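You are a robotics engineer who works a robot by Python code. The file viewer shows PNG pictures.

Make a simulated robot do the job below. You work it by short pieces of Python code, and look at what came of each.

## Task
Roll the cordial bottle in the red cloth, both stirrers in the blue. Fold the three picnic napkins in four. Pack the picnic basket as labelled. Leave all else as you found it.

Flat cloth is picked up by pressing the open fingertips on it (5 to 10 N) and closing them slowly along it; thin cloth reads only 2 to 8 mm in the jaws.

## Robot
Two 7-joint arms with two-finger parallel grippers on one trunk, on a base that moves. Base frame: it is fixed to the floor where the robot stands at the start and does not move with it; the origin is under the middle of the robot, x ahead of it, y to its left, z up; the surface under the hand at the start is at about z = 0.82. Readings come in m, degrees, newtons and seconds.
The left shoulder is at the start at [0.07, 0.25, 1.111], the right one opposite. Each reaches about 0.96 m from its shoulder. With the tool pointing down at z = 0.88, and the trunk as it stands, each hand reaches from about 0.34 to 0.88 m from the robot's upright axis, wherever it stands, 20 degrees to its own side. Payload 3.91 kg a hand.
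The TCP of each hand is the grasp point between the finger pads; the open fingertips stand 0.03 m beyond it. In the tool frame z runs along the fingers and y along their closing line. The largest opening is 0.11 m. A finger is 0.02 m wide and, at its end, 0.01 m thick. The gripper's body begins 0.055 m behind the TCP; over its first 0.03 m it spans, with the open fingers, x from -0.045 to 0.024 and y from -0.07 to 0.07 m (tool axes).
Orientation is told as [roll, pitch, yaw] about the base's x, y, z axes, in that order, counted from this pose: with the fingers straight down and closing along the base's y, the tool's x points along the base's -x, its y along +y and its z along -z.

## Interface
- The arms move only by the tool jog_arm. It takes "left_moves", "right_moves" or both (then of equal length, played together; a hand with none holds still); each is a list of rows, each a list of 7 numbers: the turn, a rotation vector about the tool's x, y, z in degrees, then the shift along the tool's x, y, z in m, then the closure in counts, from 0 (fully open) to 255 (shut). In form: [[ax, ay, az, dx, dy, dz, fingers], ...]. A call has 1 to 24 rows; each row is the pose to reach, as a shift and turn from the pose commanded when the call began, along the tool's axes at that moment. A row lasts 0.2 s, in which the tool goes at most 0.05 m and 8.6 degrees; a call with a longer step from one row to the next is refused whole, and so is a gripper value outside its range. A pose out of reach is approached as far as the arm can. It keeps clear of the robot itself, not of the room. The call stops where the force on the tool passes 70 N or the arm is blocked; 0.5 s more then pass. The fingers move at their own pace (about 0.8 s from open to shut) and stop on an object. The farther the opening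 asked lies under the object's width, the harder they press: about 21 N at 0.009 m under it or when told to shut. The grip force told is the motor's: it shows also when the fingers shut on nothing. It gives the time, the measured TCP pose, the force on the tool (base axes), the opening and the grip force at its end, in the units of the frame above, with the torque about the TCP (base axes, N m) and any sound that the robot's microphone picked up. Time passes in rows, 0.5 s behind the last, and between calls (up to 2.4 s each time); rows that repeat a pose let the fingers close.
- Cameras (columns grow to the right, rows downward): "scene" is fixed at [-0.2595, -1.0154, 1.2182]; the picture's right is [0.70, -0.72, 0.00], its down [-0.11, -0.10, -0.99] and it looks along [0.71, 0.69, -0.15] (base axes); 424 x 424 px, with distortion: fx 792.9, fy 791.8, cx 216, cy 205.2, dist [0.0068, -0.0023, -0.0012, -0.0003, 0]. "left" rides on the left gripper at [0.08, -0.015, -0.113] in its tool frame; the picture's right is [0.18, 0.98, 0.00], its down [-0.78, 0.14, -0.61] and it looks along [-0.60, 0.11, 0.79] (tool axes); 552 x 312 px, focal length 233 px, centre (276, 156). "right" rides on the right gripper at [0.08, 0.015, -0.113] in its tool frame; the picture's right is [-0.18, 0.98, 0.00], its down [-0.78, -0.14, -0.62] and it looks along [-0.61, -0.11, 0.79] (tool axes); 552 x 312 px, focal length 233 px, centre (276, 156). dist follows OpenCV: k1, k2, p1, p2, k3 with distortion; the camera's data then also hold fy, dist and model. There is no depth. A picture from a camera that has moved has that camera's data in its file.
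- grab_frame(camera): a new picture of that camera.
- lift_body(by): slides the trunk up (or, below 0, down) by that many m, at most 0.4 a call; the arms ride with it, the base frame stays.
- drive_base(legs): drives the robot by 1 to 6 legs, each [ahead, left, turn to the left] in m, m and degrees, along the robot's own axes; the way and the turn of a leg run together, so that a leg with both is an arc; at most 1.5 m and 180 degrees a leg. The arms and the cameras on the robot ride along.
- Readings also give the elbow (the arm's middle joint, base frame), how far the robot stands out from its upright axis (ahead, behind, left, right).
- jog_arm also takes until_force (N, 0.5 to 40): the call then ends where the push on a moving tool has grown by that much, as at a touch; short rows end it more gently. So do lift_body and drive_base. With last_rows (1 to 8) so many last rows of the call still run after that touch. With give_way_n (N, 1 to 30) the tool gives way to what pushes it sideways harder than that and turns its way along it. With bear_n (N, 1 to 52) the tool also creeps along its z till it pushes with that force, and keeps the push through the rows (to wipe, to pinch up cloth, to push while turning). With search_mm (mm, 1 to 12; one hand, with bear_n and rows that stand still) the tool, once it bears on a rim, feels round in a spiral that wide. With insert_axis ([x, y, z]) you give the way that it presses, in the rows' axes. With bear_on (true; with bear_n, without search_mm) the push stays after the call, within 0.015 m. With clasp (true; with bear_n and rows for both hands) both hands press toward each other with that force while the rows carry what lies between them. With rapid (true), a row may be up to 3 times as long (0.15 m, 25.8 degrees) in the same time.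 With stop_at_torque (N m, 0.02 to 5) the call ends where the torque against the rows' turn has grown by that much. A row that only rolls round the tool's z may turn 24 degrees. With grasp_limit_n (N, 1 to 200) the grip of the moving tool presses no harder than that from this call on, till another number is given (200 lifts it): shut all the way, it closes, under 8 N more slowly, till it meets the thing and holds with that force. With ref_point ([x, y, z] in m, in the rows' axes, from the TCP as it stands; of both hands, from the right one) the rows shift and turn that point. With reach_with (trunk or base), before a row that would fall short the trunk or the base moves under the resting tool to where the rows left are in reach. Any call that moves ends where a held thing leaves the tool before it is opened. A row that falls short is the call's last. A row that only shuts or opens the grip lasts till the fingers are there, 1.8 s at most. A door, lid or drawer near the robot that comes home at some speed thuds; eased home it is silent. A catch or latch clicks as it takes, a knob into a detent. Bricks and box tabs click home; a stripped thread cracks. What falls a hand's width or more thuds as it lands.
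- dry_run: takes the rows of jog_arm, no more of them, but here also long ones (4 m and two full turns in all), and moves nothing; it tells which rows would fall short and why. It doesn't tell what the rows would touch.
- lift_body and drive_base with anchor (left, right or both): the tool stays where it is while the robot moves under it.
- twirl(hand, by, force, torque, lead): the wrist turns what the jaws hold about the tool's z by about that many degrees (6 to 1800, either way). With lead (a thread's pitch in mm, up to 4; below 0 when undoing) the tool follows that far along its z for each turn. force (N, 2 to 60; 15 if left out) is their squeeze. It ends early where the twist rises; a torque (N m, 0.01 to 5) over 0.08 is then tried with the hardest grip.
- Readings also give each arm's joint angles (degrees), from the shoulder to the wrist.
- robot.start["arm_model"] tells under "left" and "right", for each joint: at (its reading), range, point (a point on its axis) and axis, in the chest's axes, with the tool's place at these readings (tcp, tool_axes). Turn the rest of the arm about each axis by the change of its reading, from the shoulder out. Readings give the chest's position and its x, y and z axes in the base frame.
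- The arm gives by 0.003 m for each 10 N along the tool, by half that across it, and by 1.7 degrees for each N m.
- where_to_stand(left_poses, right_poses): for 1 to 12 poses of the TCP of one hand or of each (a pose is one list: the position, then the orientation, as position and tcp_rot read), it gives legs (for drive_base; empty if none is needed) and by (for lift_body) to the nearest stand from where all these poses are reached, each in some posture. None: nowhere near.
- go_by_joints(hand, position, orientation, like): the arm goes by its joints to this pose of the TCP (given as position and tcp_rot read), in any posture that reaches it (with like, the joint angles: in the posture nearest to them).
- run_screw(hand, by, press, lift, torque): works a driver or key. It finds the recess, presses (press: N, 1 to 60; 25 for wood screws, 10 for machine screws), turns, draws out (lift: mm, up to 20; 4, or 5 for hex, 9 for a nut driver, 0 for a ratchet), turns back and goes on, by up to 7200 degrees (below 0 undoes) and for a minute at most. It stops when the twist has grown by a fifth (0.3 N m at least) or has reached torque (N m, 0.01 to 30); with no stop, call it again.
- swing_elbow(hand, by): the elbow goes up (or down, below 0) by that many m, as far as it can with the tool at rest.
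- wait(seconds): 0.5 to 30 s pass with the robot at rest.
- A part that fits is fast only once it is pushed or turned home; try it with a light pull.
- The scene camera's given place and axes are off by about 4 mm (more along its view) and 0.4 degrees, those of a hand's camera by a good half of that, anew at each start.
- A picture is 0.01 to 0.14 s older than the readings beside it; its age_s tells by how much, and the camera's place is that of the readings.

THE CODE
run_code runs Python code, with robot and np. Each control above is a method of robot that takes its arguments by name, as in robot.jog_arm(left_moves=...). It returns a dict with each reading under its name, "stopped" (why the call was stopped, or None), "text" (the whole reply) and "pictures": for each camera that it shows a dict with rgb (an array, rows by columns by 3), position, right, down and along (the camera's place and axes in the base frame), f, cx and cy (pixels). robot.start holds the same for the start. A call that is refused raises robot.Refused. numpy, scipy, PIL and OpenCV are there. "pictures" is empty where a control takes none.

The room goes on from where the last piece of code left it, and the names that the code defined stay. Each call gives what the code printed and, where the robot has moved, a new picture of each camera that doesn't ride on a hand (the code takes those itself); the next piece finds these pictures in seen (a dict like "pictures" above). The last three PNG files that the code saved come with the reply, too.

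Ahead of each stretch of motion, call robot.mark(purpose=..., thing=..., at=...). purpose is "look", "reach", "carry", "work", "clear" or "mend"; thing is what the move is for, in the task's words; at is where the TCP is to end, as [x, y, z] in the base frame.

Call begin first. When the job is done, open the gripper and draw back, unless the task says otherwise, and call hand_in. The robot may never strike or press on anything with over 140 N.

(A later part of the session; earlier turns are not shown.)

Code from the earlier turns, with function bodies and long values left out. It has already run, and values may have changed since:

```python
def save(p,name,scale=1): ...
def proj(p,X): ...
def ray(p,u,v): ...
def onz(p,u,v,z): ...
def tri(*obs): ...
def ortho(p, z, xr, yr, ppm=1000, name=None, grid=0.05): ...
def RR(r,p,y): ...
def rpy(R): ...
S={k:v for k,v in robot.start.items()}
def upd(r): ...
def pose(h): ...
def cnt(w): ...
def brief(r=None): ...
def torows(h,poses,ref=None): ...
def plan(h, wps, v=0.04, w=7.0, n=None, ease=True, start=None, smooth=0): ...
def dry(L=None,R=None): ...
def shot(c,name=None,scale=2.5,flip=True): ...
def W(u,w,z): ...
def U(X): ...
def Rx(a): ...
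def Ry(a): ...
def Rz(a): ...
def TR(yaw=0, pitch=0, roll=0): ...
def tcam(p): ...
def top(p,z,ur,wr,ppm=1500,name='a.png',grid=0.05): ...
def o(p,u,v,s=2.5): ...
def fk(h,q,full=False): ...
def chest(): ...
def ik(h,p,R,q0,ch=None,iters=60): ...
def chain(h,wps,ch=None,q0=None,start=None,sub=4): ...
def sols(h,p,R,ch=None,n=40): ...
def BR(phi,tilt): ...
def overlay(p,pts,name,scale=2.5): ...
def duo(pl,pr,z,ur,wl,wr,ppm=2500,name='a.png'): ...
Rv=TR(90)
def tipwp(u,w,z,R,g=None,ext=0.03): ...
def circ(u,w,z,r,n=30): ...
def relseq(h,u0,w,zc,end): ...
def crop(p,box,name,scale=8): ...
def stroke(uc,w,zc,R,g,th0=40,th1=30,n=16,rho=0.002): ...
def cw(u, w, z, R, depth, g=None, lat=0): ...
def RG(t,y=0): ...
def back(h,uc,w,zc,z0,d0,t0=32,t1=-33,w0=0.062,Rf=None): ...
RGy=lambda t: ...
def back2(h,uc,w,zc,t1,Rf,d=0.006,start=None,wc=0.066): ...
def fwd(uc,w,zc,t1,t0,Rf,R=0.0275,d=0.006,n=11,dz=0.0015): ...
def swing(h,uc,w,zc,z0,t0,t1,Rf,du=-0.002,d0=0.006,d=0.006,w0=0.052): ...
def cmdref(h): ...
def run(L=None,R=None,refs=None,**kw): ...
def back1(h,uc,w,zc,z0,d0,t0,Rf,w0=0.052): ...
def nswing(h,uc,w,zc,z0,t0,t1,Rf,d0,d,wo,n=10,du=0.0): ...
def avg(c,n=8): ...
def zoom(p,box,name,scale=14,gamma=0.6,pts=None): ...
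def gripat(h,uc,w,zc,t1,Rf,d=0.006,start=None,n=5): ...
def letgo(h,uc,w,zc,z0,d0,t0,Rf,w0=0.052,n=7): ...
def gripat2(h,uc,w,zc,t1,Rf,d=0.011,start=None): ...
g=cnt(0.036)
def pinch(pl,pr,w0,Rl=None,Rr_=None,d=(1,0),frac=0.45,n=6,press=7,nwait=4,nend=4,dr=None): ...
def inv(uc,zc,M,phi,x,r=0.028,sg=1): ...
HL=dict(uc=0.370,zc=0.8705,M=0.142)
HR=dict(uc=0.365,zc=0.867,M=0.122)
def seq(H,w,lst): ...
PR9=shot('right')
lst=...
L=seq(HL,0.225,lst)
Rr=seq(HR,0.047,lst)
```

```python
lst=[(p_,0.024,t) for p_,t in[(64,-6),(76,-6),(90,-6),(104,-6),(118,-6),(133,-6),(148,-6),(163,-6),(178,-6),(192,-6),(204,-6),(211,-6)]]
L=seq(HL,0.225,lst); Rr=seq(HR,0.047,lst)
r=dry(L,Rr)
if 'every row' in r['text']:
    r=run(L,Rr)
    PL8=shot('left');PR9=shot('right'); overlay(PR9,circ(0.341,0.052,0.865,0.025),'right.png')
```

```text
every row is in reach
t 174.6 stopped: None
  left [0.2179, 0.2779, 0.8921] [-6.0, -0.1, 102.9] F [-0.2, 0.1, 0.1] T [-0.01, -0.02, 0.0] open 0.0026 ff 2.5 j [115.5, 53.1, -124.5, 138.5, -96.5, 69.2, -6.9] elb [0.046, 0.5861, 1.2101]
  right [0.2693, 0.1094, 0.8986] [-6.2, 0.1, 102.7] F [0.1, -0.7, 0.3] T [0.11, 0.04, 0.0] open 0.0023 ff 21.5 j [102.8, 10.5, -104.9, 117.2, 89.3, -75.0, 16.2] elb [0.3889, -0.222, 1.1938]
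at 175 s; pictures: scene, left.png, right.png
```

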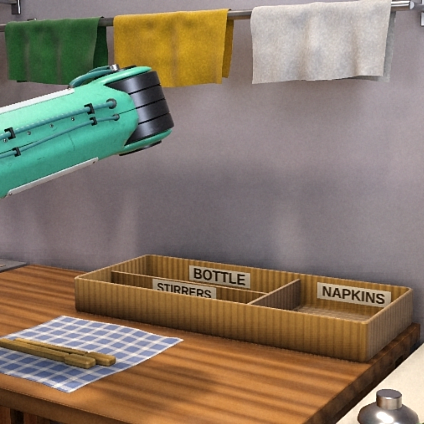

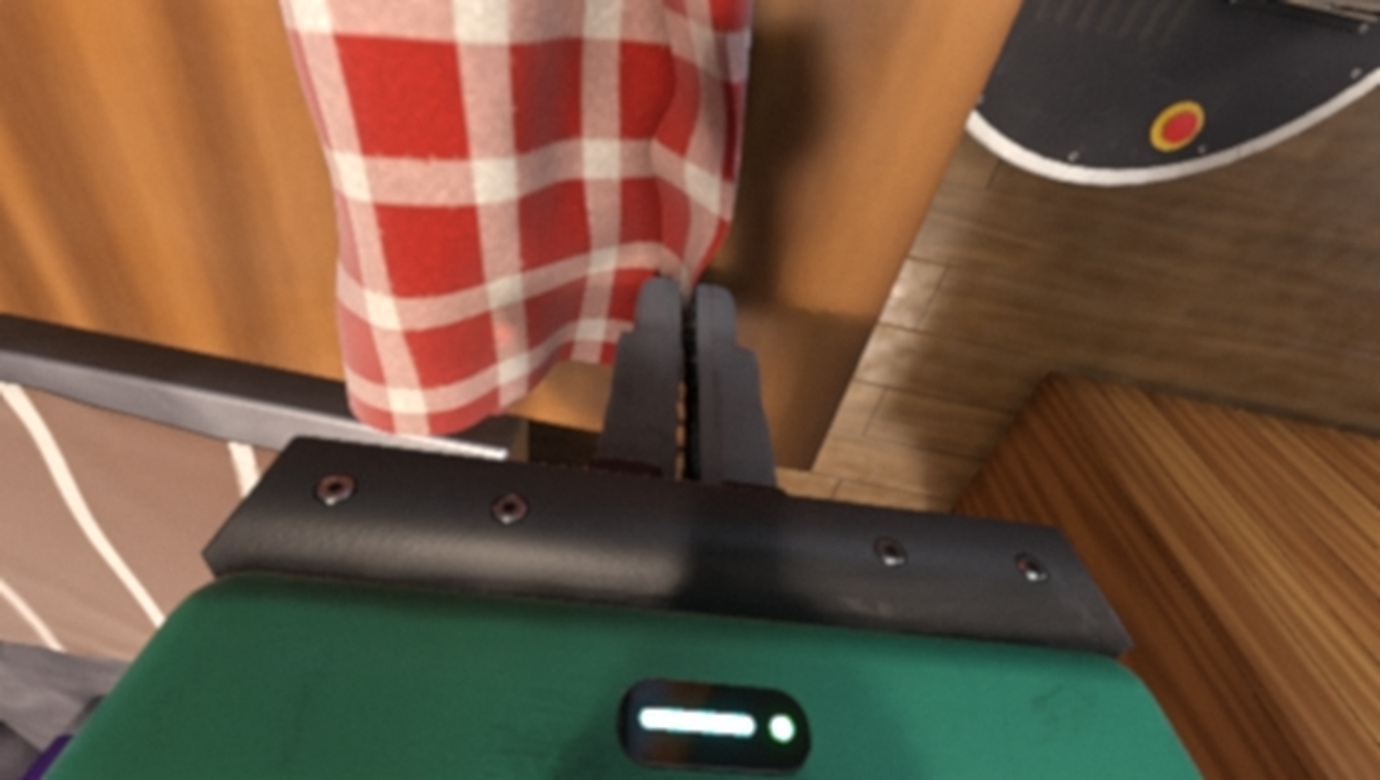

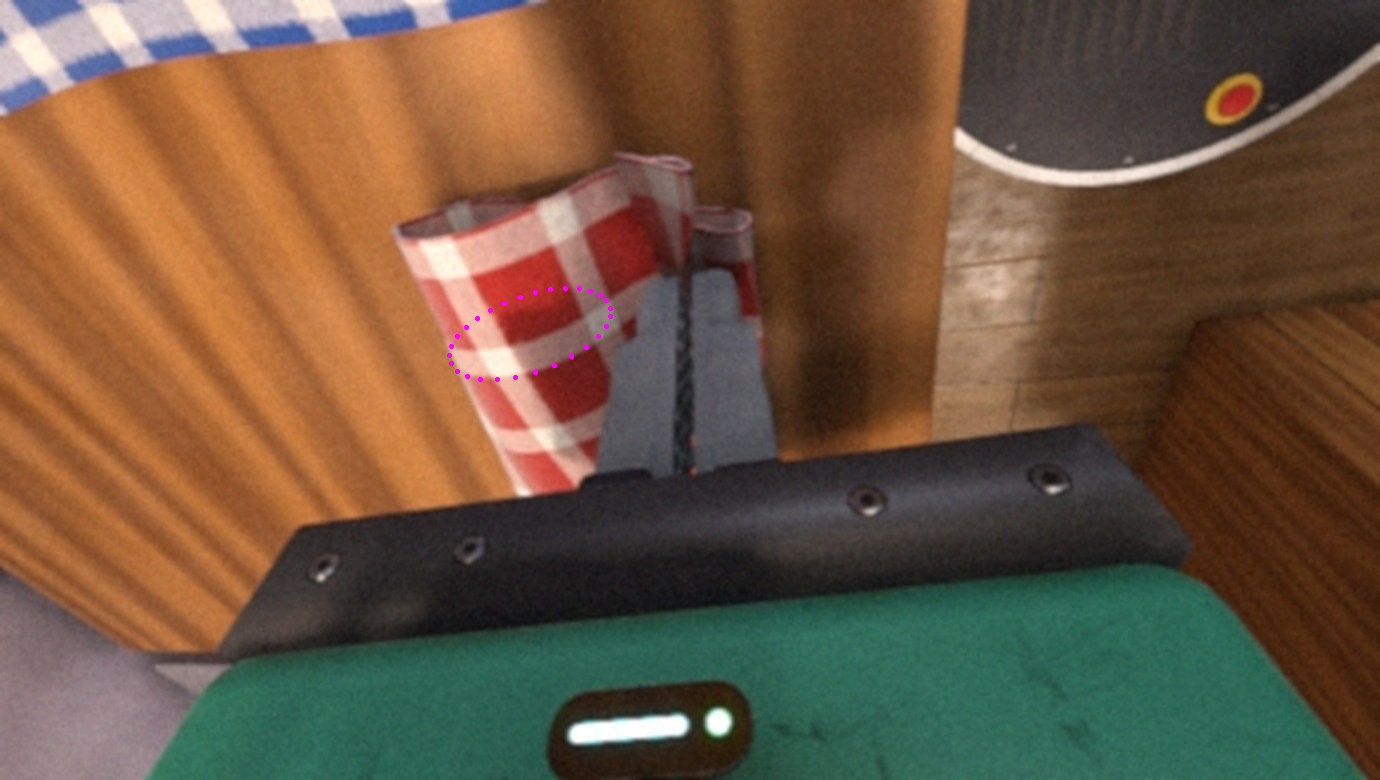

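```python
pr=avg('right',6); zoom(pr,(140,40,330,205),'right.png',6,0.7,circ(0.341,0.052,0.865,0.025)+[W(u,0.015,0.841) for u in np.arange(0.24,0.4,0.02)])
pl=avg('left',6); zoom(pl,(100,0,330,190),'left.png',6,0.7,circ(0.346,0.165,0.868,0.025)+circ(0.347,0.235,0.868,0.014)+[W(u,0.2,0.843) for u in np.arange(0.24,0.4,0.02)])
```

```text
at 175 s; pictures: right.png, left.png
```

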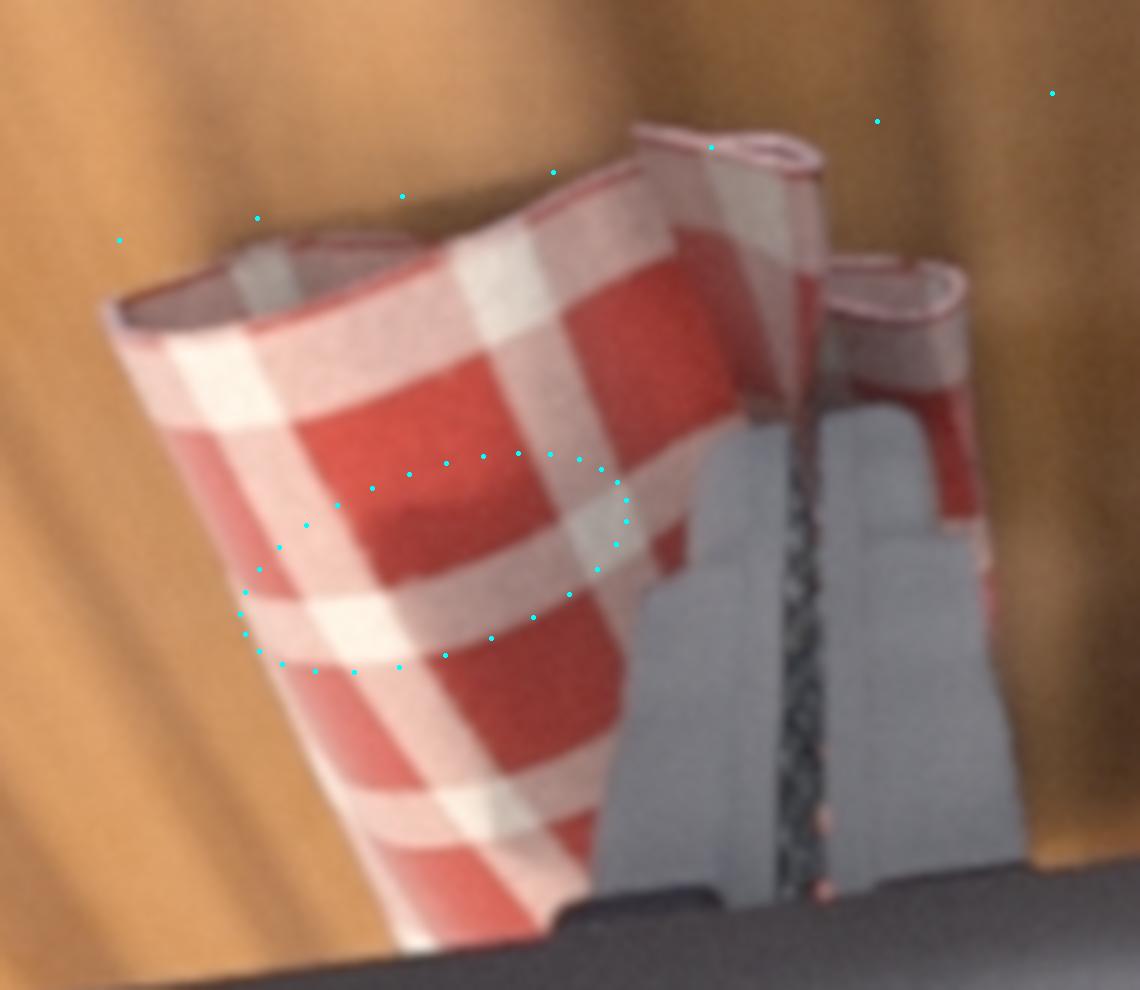

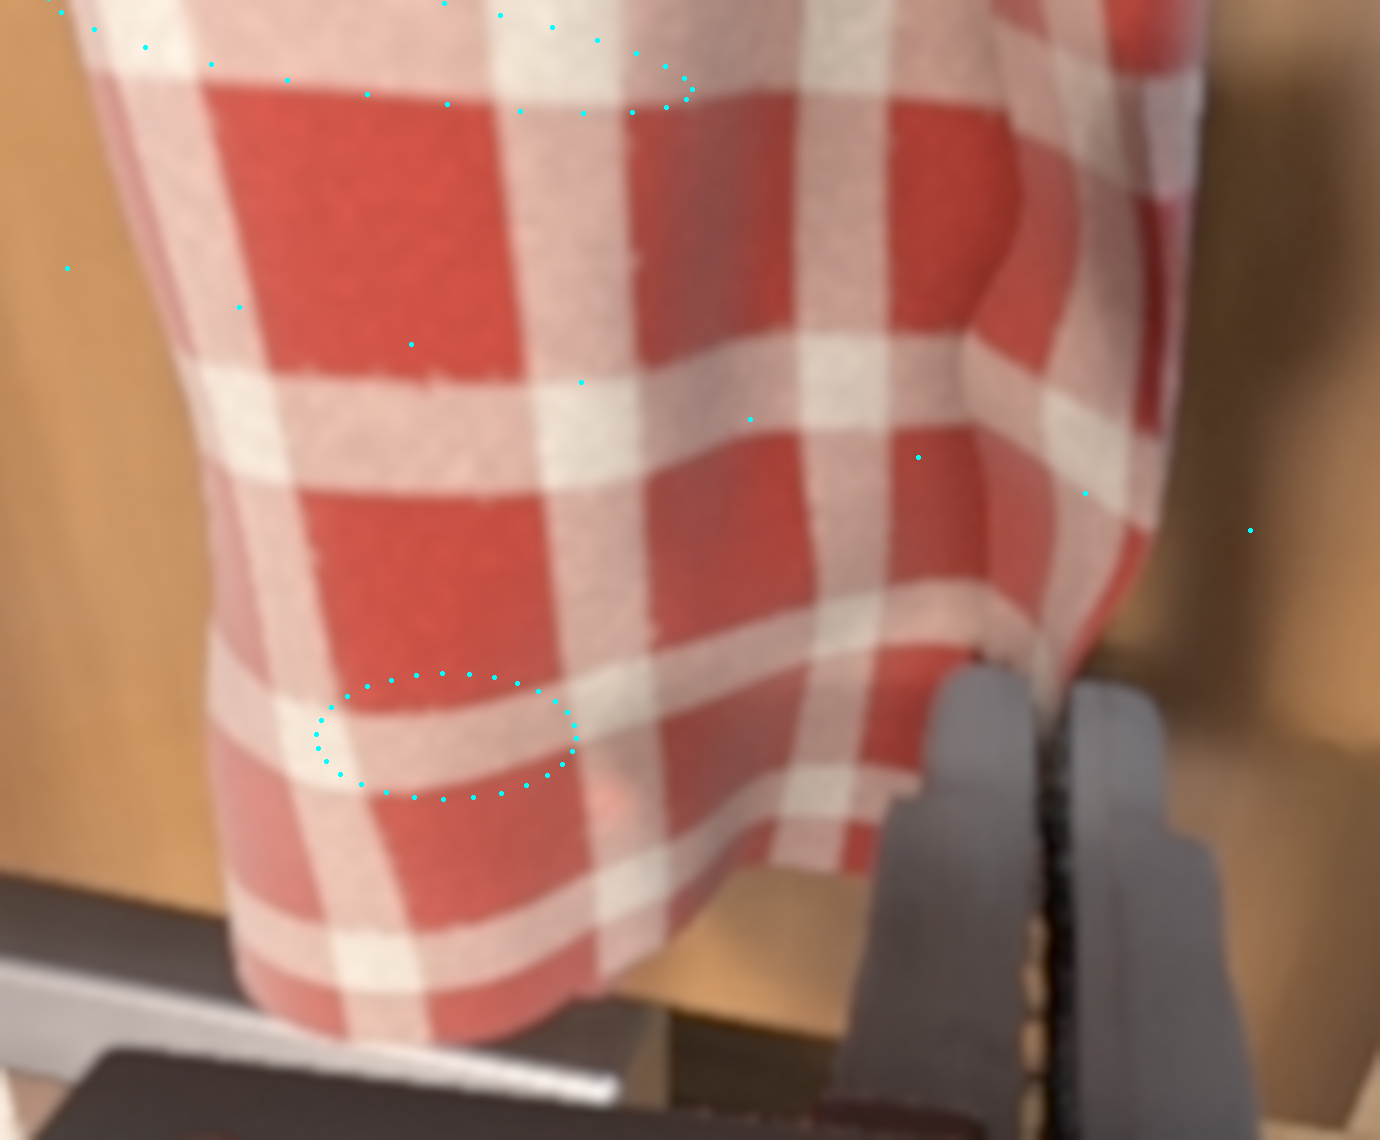

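```python
robot.mark(purpose='mend',thing='red cloth',at=list(W(0.51,0.225,0.878)))
lst=[(p_,0.022,t) for p_,t in[(203,-6),(188,-6),(170,-6),(150,-6),(130,-5),(112,-4),(96,-3),(80,-2),(66,-1),(53,0),(40,0),(28,0),(17,0),(9,0),(4,0)]]
L=seq(HL,0.225,lst); Rr=seq(HR,0.047,lst)
r=run(L,Rr)
PL8=shot('left');PR9=shot('right'); overlay(PR9,circ(0.341,0.052,0.865,0.025),'right.png')
duo(PL8,PR9,0.844,(0.22,0.55),(0.10,0.36),(-0.06,0.2))
```

```text
t 178.0 stopped: None
  left [0.4503, 0.333, 0.8833] [-0.1, 0.2, 102.9] F [-0.6, -0.3, -0.1] T [0.03, -0.09, 0.01] open 0.0026 ff 2.9 j [106.6, 36.5, -119.8, 91.2, -76.6, 70.2, -41.1] elb [0.1501, 0.521, 1.1959]
  right [0.4641, 0.1522, 0.8778] [0.0, 0.1, 102.8] F [0.5, -0.8, 0.0] T [0.12, 0.08, 0.0] open 0.0023 ff 21.3 j [95.2, 8.7, -103.4, 80.2, 97.0, -78.5, -19.7] elb [0.3949, -0.208, 1.1419]
at 178 s; pictures: scene, left.png, right.png, a.png
```

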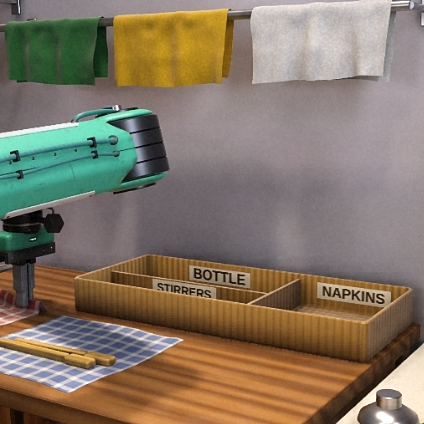

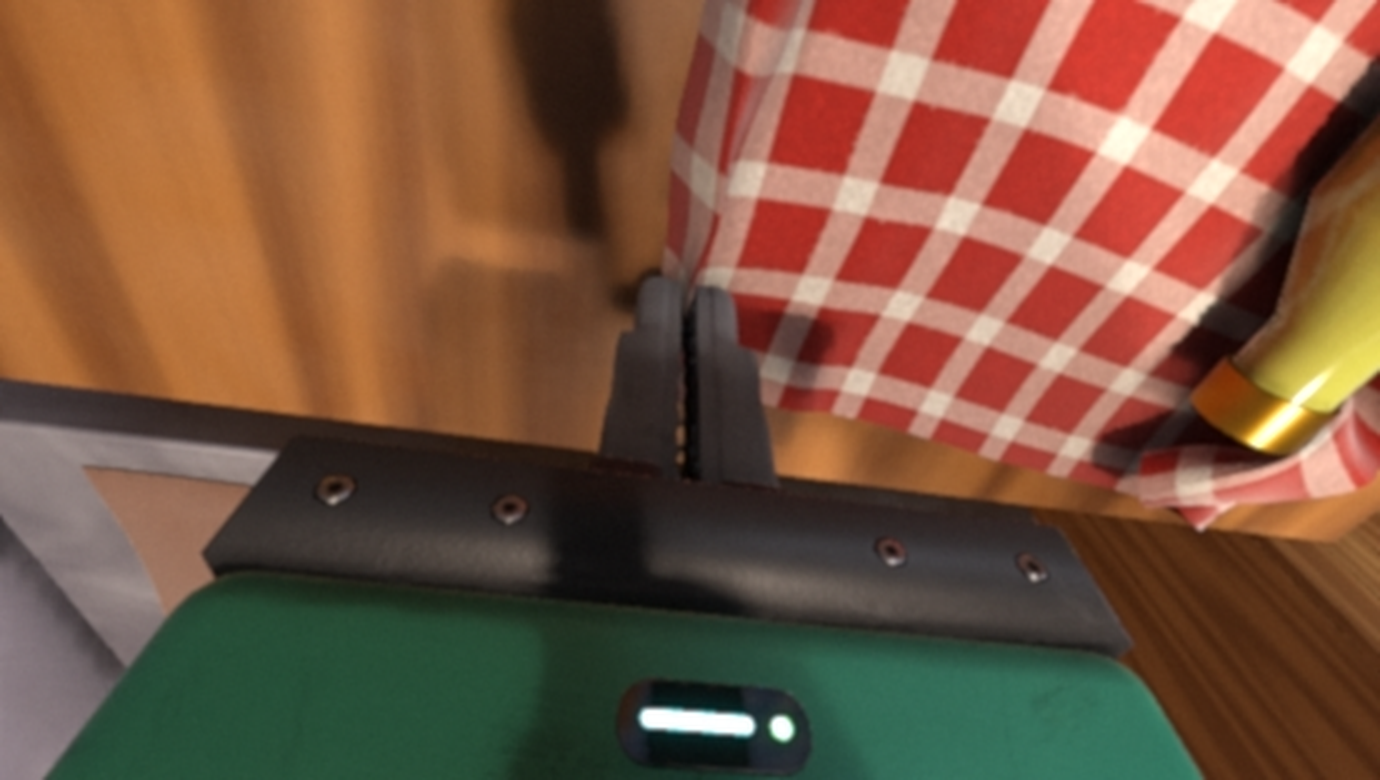

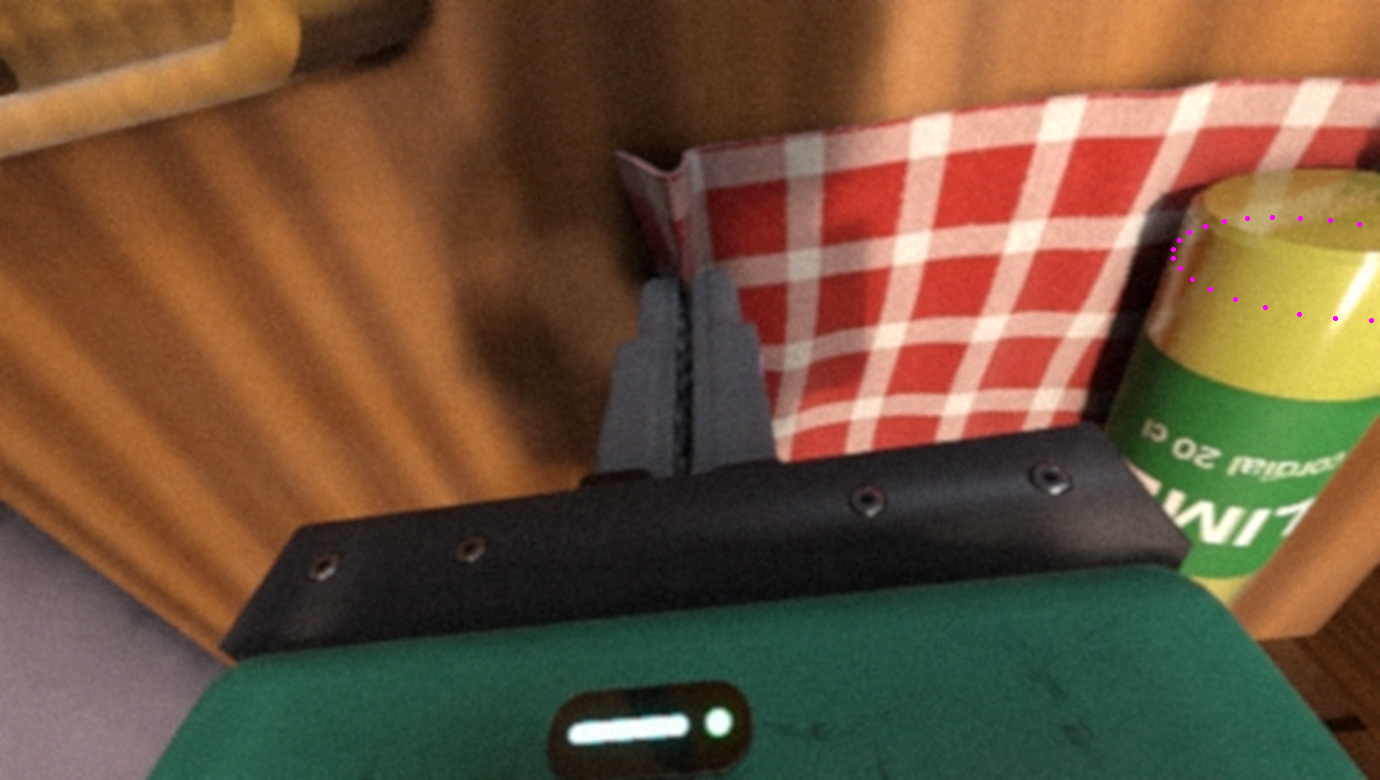

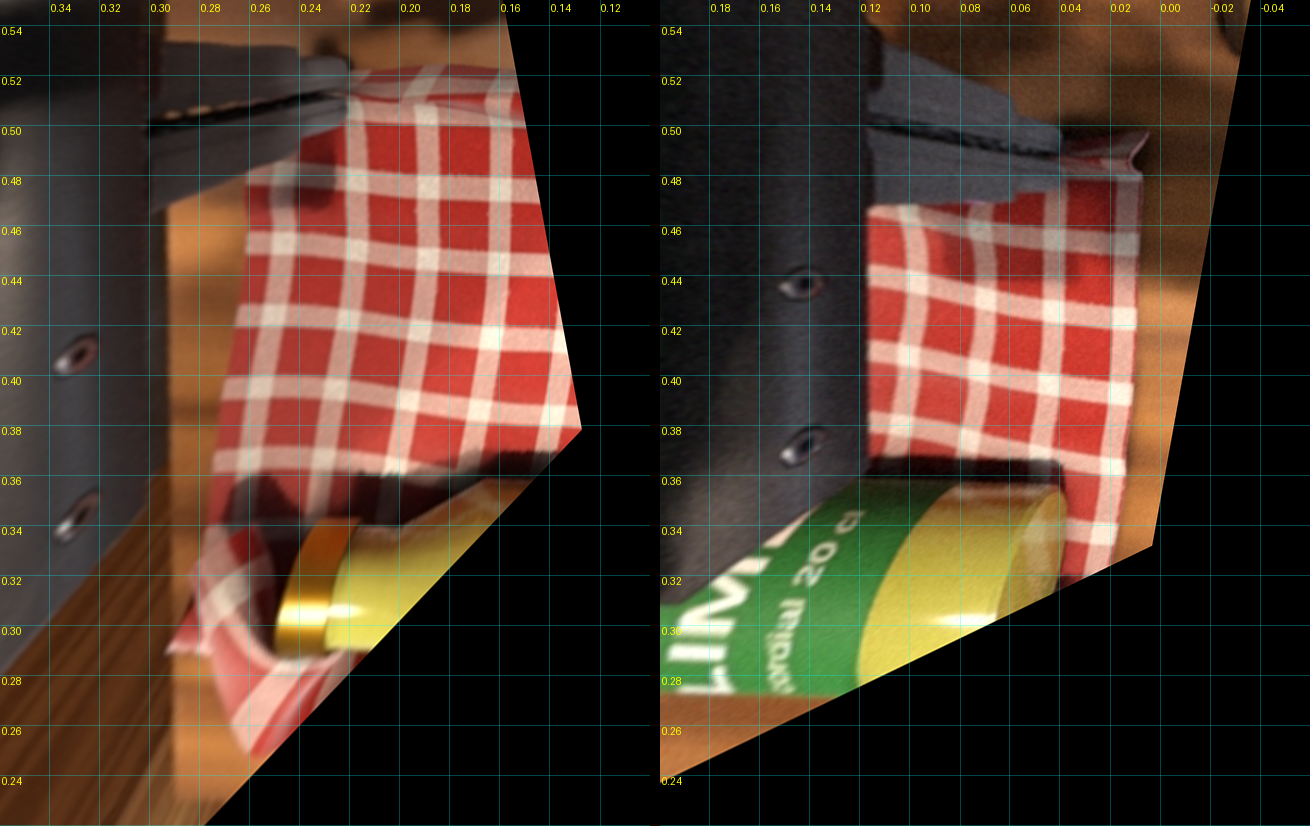

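```python
g=cnt(0.036)
pl=U(S['left_position']); pr=U(S['right_position'])
L=[(W(pl[0]+0.002,0.225,0.878),Rv,255),(W(pl[0]+0.008,0.225,0.876),Rv,cnt(0.02)),(W(pl[0]+0.018,0.225,0.876),Rv,g),(W(pl[0]+0.022,0.225,0.877),Rv,g)]
Rr=[(W(pr[0]+0.002,0.047,0.874),Rv,255),(W(pr[0]+0.008,0.047,0.872),Rv,cnt(0.02)),(W(pr[0]+0.018,0.047,0.872),Rv,g),(W(pr[0]+0.022,0.047,0.873),Rv,g)]
L+=plan('left',[(W(pl[0]+0.022,0.225,0.915),Rv,g),(W(0.44,0.23,0.955),Rv,g),(W(0.33,0.24,0.965),Rv,g),(W(0.28,0.24,0.945),Rv,g)],start=L[-1],n=11,smooth=1)
Rr+=plan('right',[(W(pr[0]+0.022,0.047,0.912),Rv,g),(W(0.43,0.05,0.955),Rv,g),(W(0.33,0.055,0.965),Rv,g),(W(0.28,0.06,0.945),Rv,g)],start=Rr[-1],n=11,smooth=1)
dry(L,Rr); r=run(L,Rr)
PL8=shot('left');PR9=shot('right')
duo(PL8,PR9,0.848,(0.19,0.45),(0.12,0.36),(-0.04,0.22),2600)
```

```text
every row is in reach
t 181.5 stopped: None
  left [0.2192, 0.2957, 0.9458] [-0.1, 0.0, 102.4] F [-0.2, -0.2, 0.2] T [0.03, -0.03, 0.0] open 0.036 ff 0.2 j [122.0, 56.3, -121.1, 134.6, -80.5, 75.5, -18.1] elb [0.0159, 0.5921, 1.2269]
  right [0.26, 0.1204, 0.9461] [-0.2, -0.3, 102.7] F [0.4, -0.6, -0.1] T [0.08, 0.06, 0.0] open 0.0356 ff 0.0 j [104.6, 10.6, -99.2, 113.9, 100.4, -78.2, 11.4] elb [0.3862, -0.223, 1.2079]
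at 182 s; pictures: scene, left.png, right.png, a.png
```

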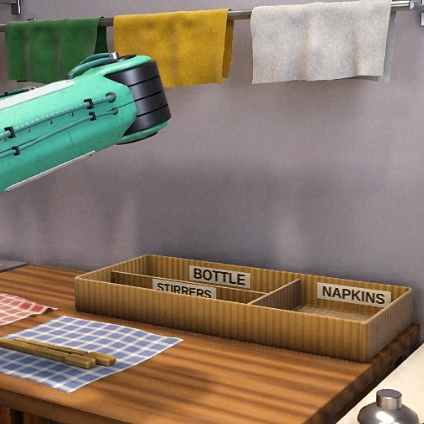

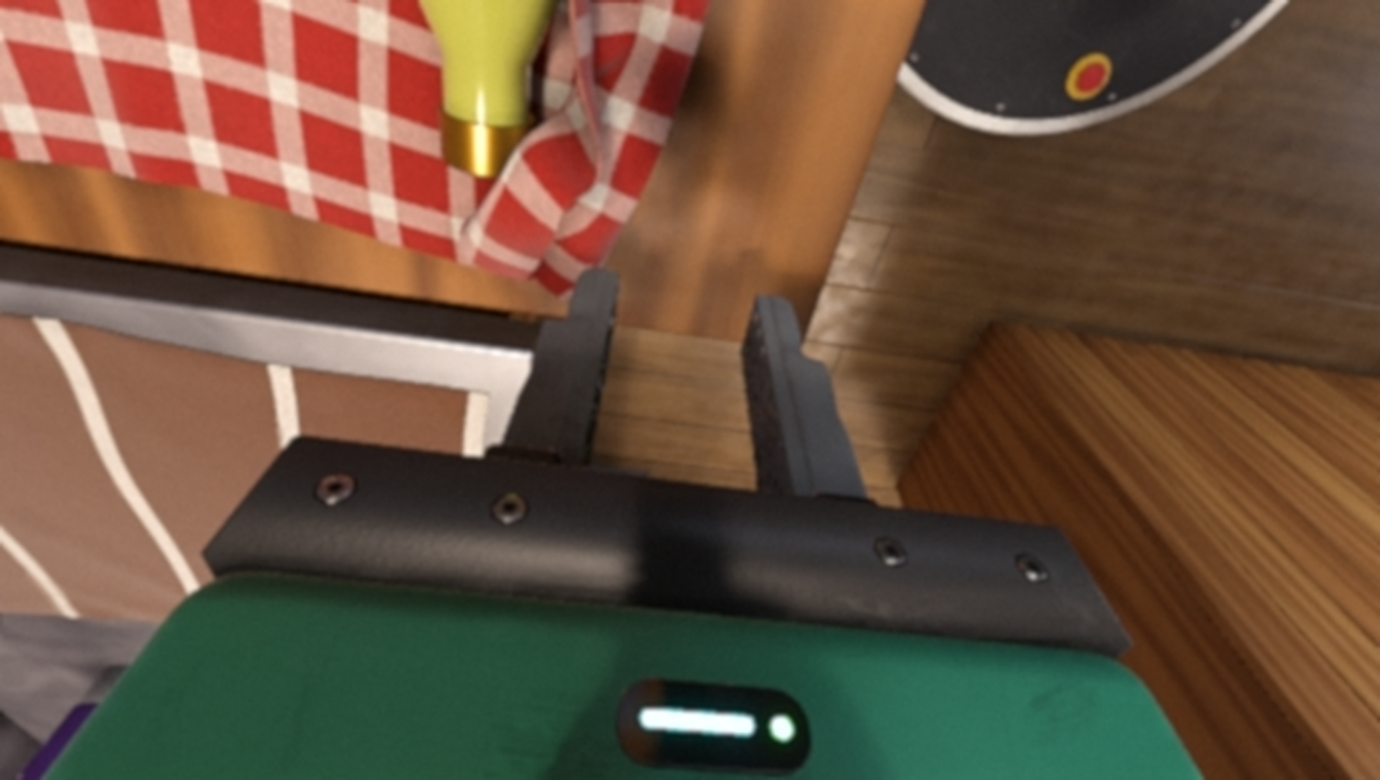

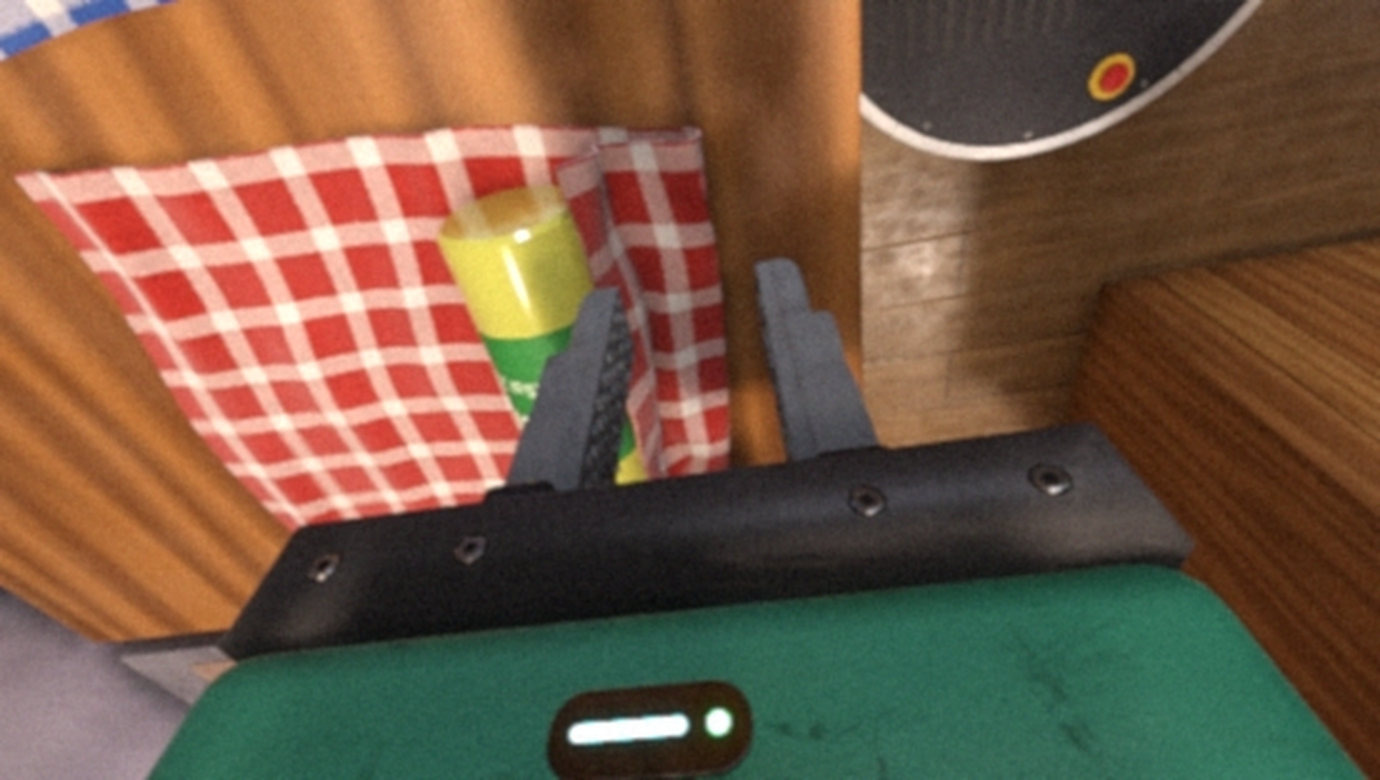

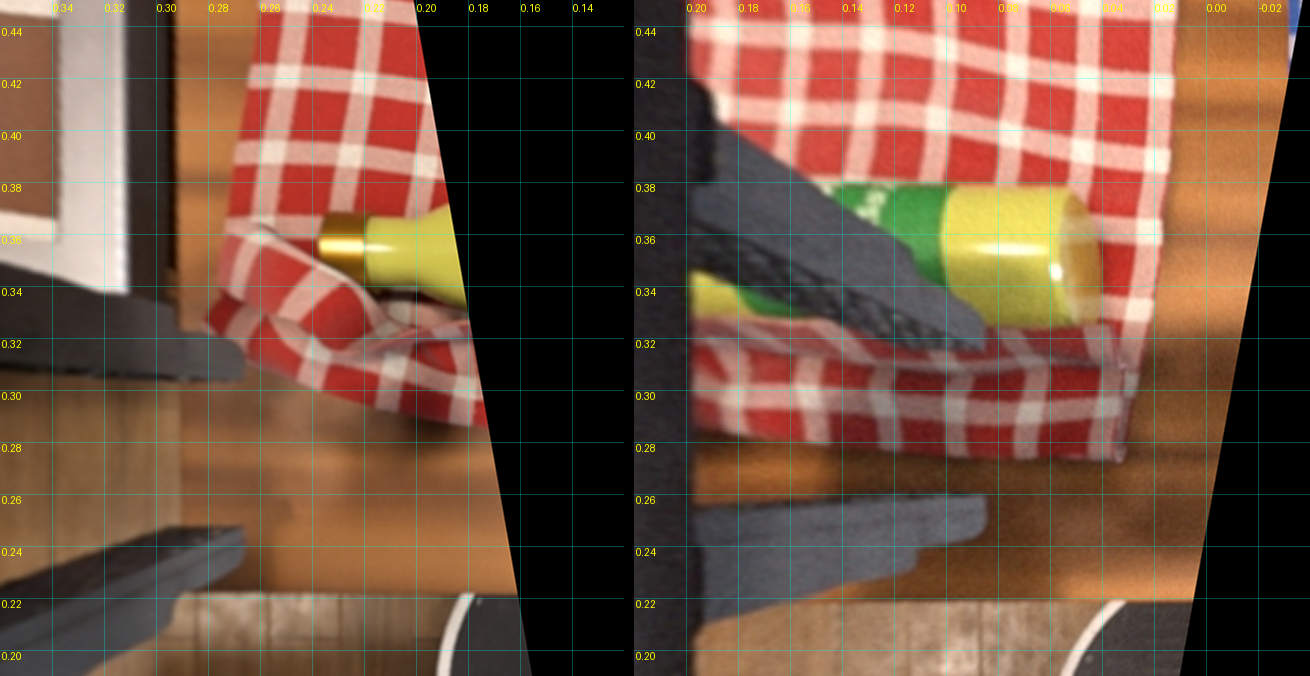

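```python
pr=avg('right',6); zoom(pr,(165,35,315,200),'right.png',7,0.75,circ(0.341,0.042,0.865,0.025))
pl=avg('left',6); zoom(pl,(150,0,300,140),'left.png',8,0.75,circ(0.346,0.23,0.868,0.014))
PLh,PRh=pl,pr
print(U(pl['position']),U(pr['position']))
```

```text
[0.2932 0.1584 1.0583] [ 0.2656 -0.0198  1.0581]
at 182 s; pictures: right.png, left.png
```

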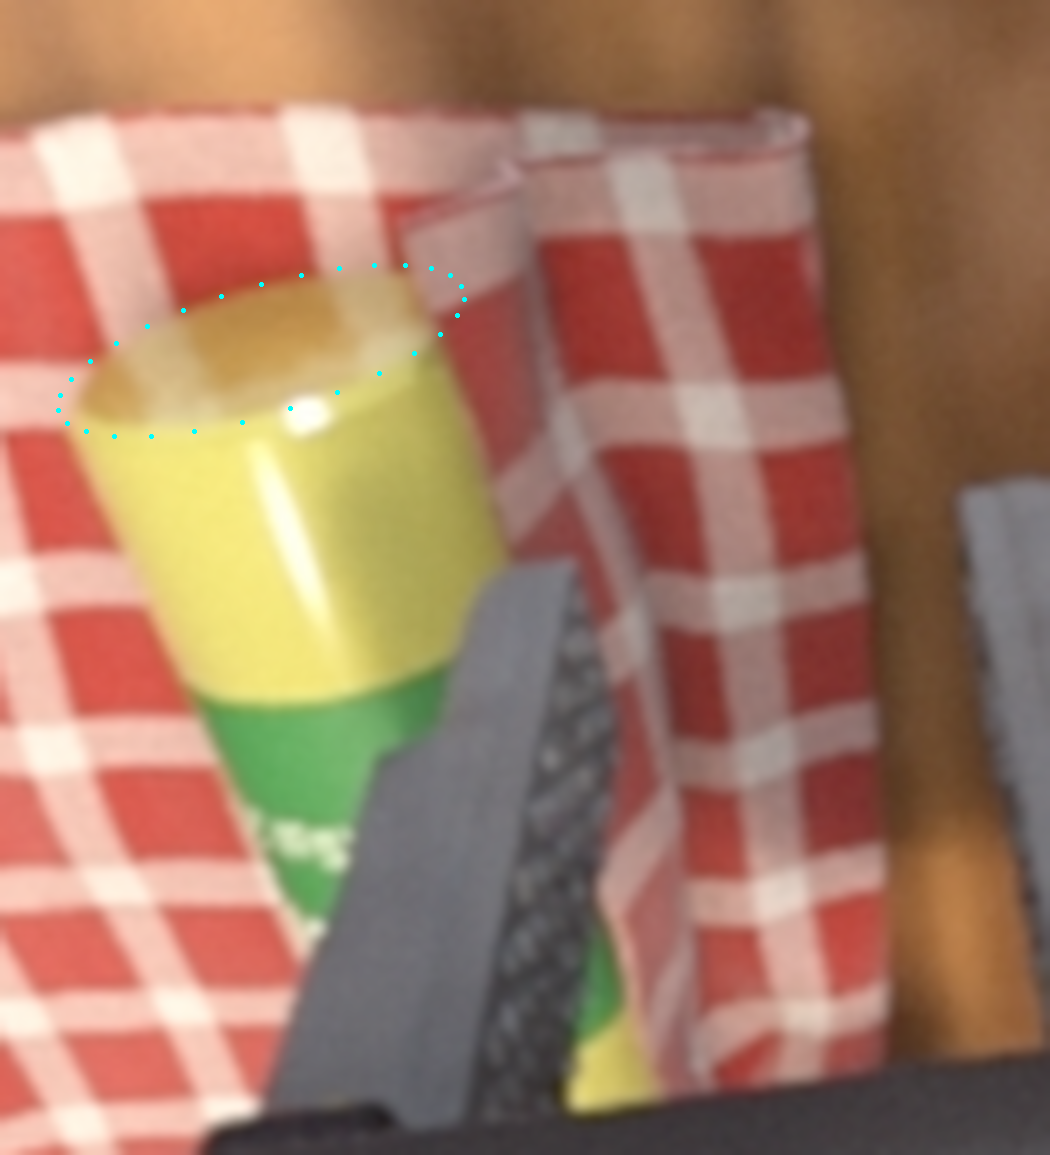

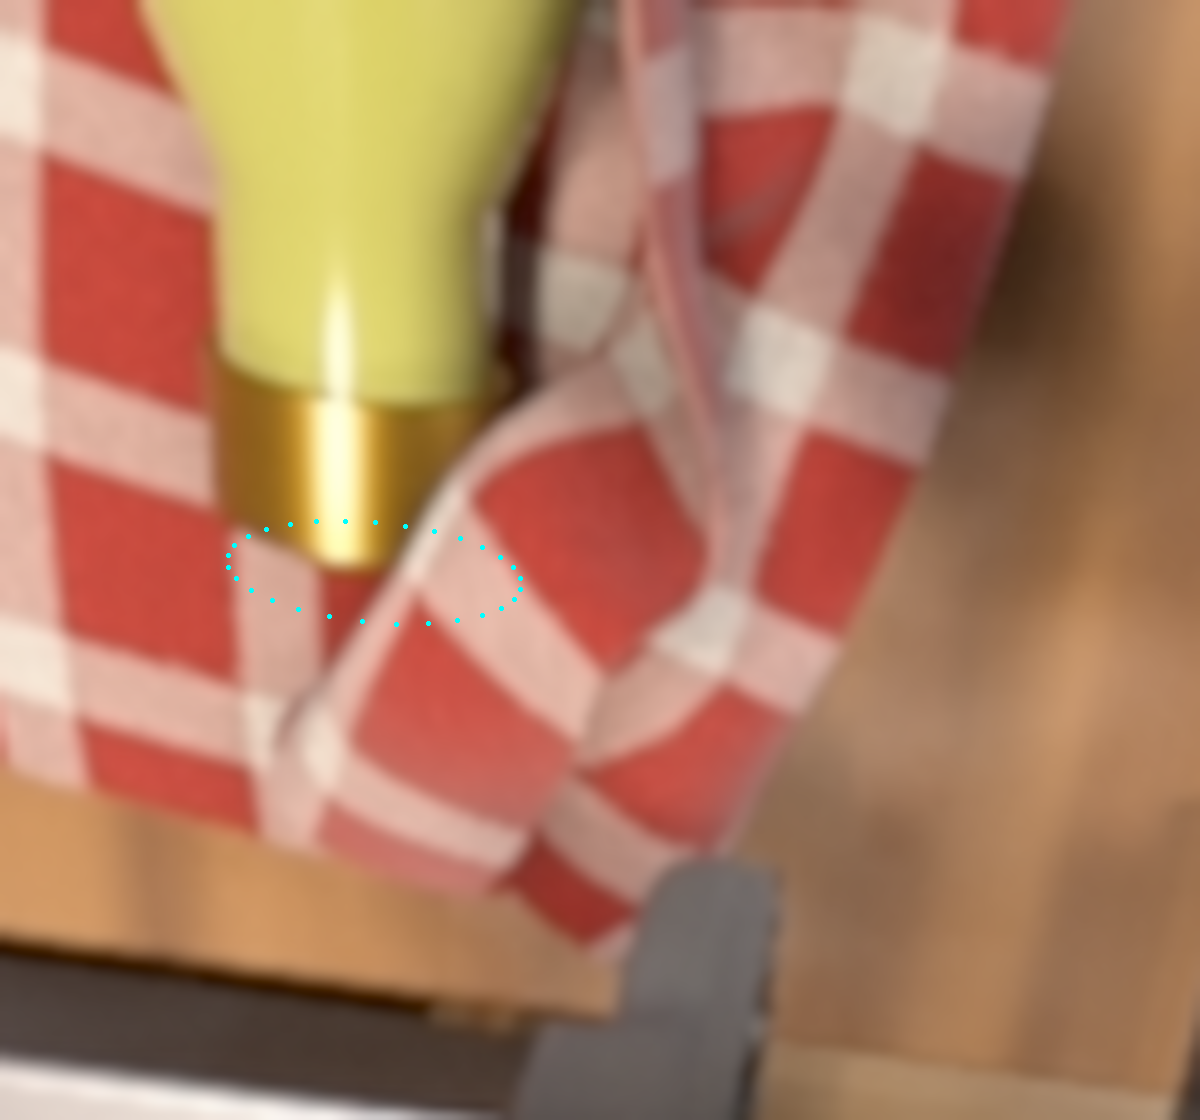

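```python
def zp(p,box,sc_,x,y): return (p,box[0]+x/sc_-0.5,box[1]+y/sc_-0.5)
bR=(165,35);bL=(150,0)
for nm,xy in dict(corner=(403,222),e1=(497,490),e2=(600,900),e3=(655,1060),foot=(520,175),fold=(805,125)).items():
    print(nm,[U(onz(*zp(PRh,bR,7,*xy),z)).round(4) for z in(0.845,0.86,0.87,0.88)])
for nm,xy in dict(a=(625,0),b=(645,180),c=(680,350),d=(715,500),sh=(590,0),neck=(490,250)).items():
    print(nm,[U(onz(*zp(PLh,bL,8,*xy),z)).round(4) for z in(0.86,0.87,0.88)])
```

```text
corner [array([0.3254, 0.0365, 0.845 ]), array([0.3212, 0.0325, 0.86  ]), array([0.3184, 0.0299, 0.87  ]), array([0.3156, 0.0272, 0.88  ])]
e1 [array([0.3241, 0.0744, 0.845 ]), array([0.32  , 0.0678, 0.86  ]), array([0.3173, 0.0634, 0.87  ]), array([0.3145, 0.059 , 0.88  ])]
e2 [array([0.3285, 0.1509, 0.845 ]), array([0.3241, 0.1389, 0.86  ]), array([0.3211, 0.1309, 0.87  ]), array([0.3182, 0.1229, 0.88  ])]
e3 [array([0.328 , 0.1904, 0.845 ]), array([0.3236, 0.1756, 0.86  ]), array([0.3207, 0.1657, 0.87  ]), array([0.3178, 0.1559, 0.88  ])]
foot [array([0.309 , 0.0336, 0.845 ]), array([0.306 , 0.0298, 0.86  ]), array([0.304 , 0.0273, 0.87  ]), array([0.3019, 0.0248, 0.88  ])]
fold [array([0.2728, 0.0341, 0.845 ]), array([0.2723, 0.0303, 0.86  ]), array([0.272 , 0.0278, 0.87  ]), array([0.2716, 0.0253, 0.88  ])]
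a [array([0.3249, 0.1783, 0.86  ]), array([0.3233, 0.1773, 0.87  ]), array([0.3217, 0.1763, 0.88  ])]
b [array([0.3224, 0.192 , 0.86  ]), array([0.3209, 0.1903, 0.87  ]), array([0.3195, 0.1886, 0.88  ])]
c [array([0.3182, 0.2061, 0.86  ]), array([0.317 , 0.2037, 0.87  ]), array([0.3157, 0.2013, 0.88  ])]
d [array([0.3138, 0.2197, 0.86  ]), array([0.3128, 0.2167, 0.87  ]), array([0.3117, 0.2136, 0.88  ])]
sh [array([0.328 , 0.1788, 0.86  ]), array([0.3262, 0.1778, 0.87  ]), array([0.3244, 0.1768, 0.88  ])]
neck [array([0.3366, 0.2004, 0.86  ]), array([0.3344, 0.1983, 0.87  ]), array([0.3323, 0.1962, 0.88  ])]
at 182 s; pictures: none, as the robot has not moved
```

```python
print(S.keys())
print(U(pose('left')[0]),U(pose('right')[0]))
pl=avg('left',3); pr=avg('right',3); ps=avg('scene',3)
from PIL import Image
Image.fromarray(np.vstack([pl['rgb'],pr['rgb']]).astype(np.uint8)).resize((1104,1248),Image.LANCZOS).save('a.png')
Image.fromarray(ps['rgb'].astype(np.uint8)).resize((1060,1060),Image.LANCZOS).save('b.png')
```

```text
dict_keys(['stopped', 'text', 'clock', 'left_position', 'left_tcp_rot', 'left_contact_force', 'left_torque', 'left_opening', 'left_finger_force', 'left_joint angles', 'left_elbow', 'right_position', 'right_tcp_rot', 'right_contact_force', 'right_torque', 'right_opening', 'right_finger_force', 'right_joint angles', 'right_elbow', 'trunk travel left (down, up)', 'robot x, y, heading', 'stands out', 'chest position', 'chest axes', 'pictures', 'arm_model', "left joints allow a turn about the tool's z of", 'stopped in row 4 (left hand)', 'left_mean force', 'right_mean force', 'stopped in row 7 (left hand)', "right joints allow a turn about the tool's z of", 'stopped in row 8 (right hand)'])
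[0.2788 0.2403 0.9458] [0.2801 0.0603 0.9461]
at 182 s; pictures: a.png, b.png
```

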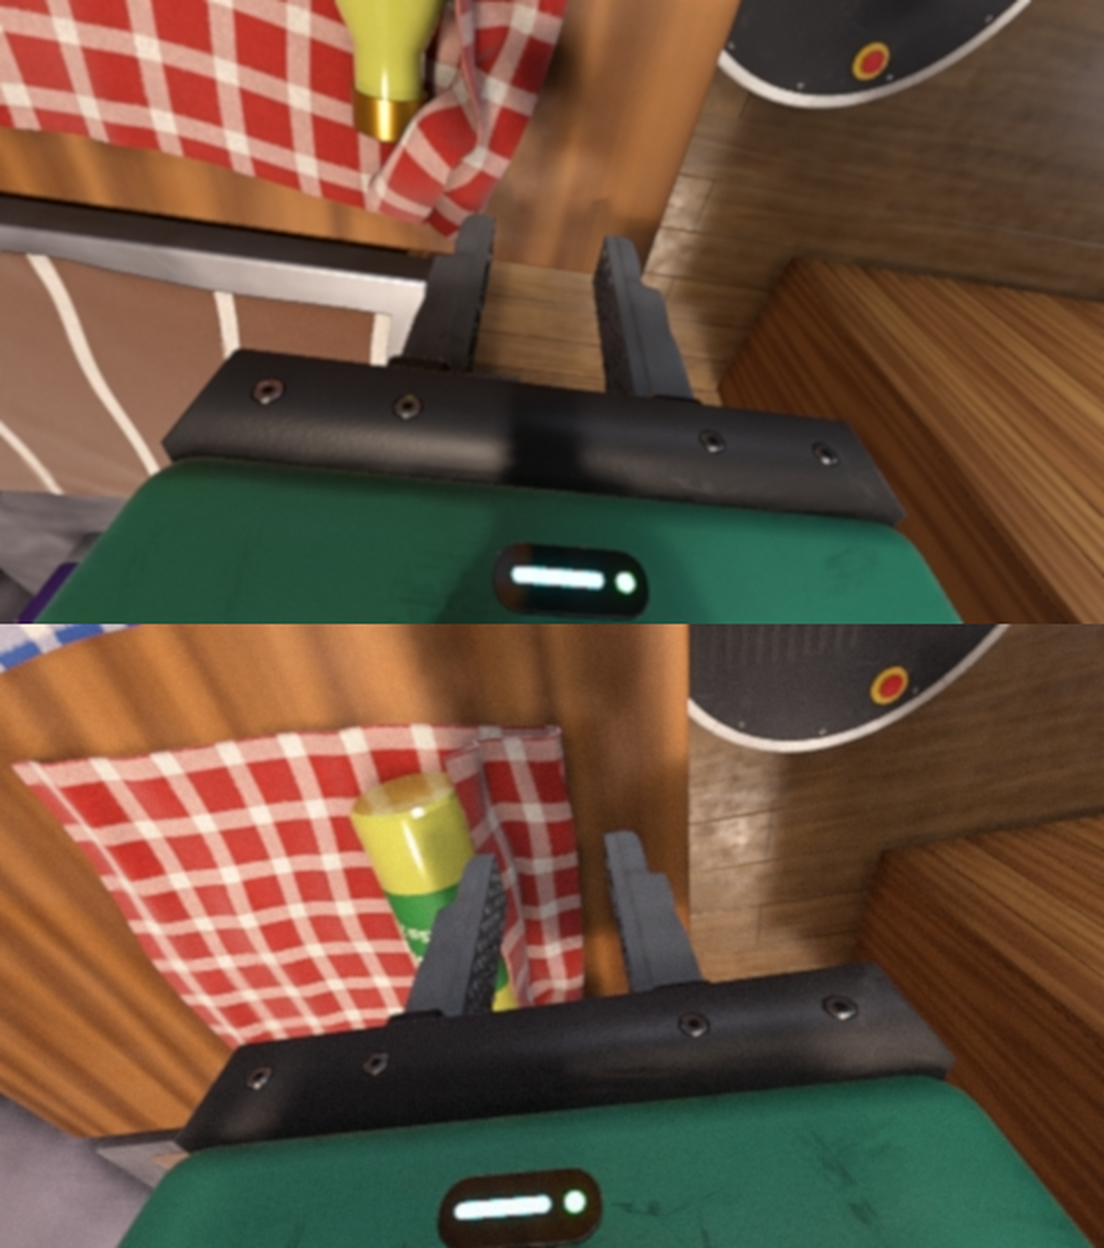

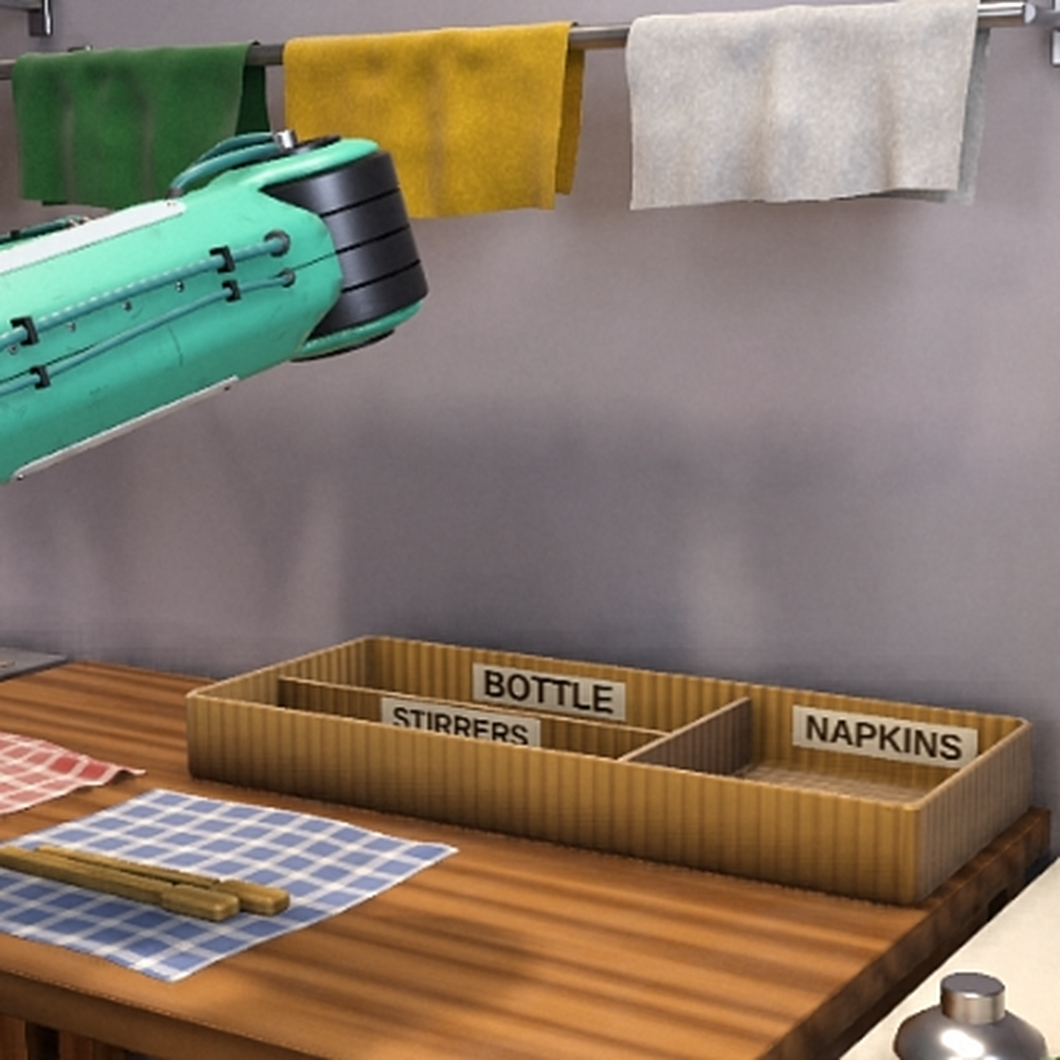

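```python
pl=avg('left',8); pr=avg('right',8)
zoom(pl,(150,0,300,130),'a.png',8,0.8,pts=[W(0.321,0.19,0.868),W(0.346,0.225,0.868)])
zoom(pr,(160,35,320,200),'b.png',7,0.8,pts=[W(0.319,0.030,0.865),W(0.341,0.042,0.865)])
print(S['left_joint angles'],S['right_joint angles'])
```

```text
[122.0, 56.3, -121.1, 134.6, -80.5, 75.5, -18.1] [104.6, 10.6, -99.2, 113.9, 100.4, -78.2, 11.4]
at 182 s; pictures: a.png, b.png
```

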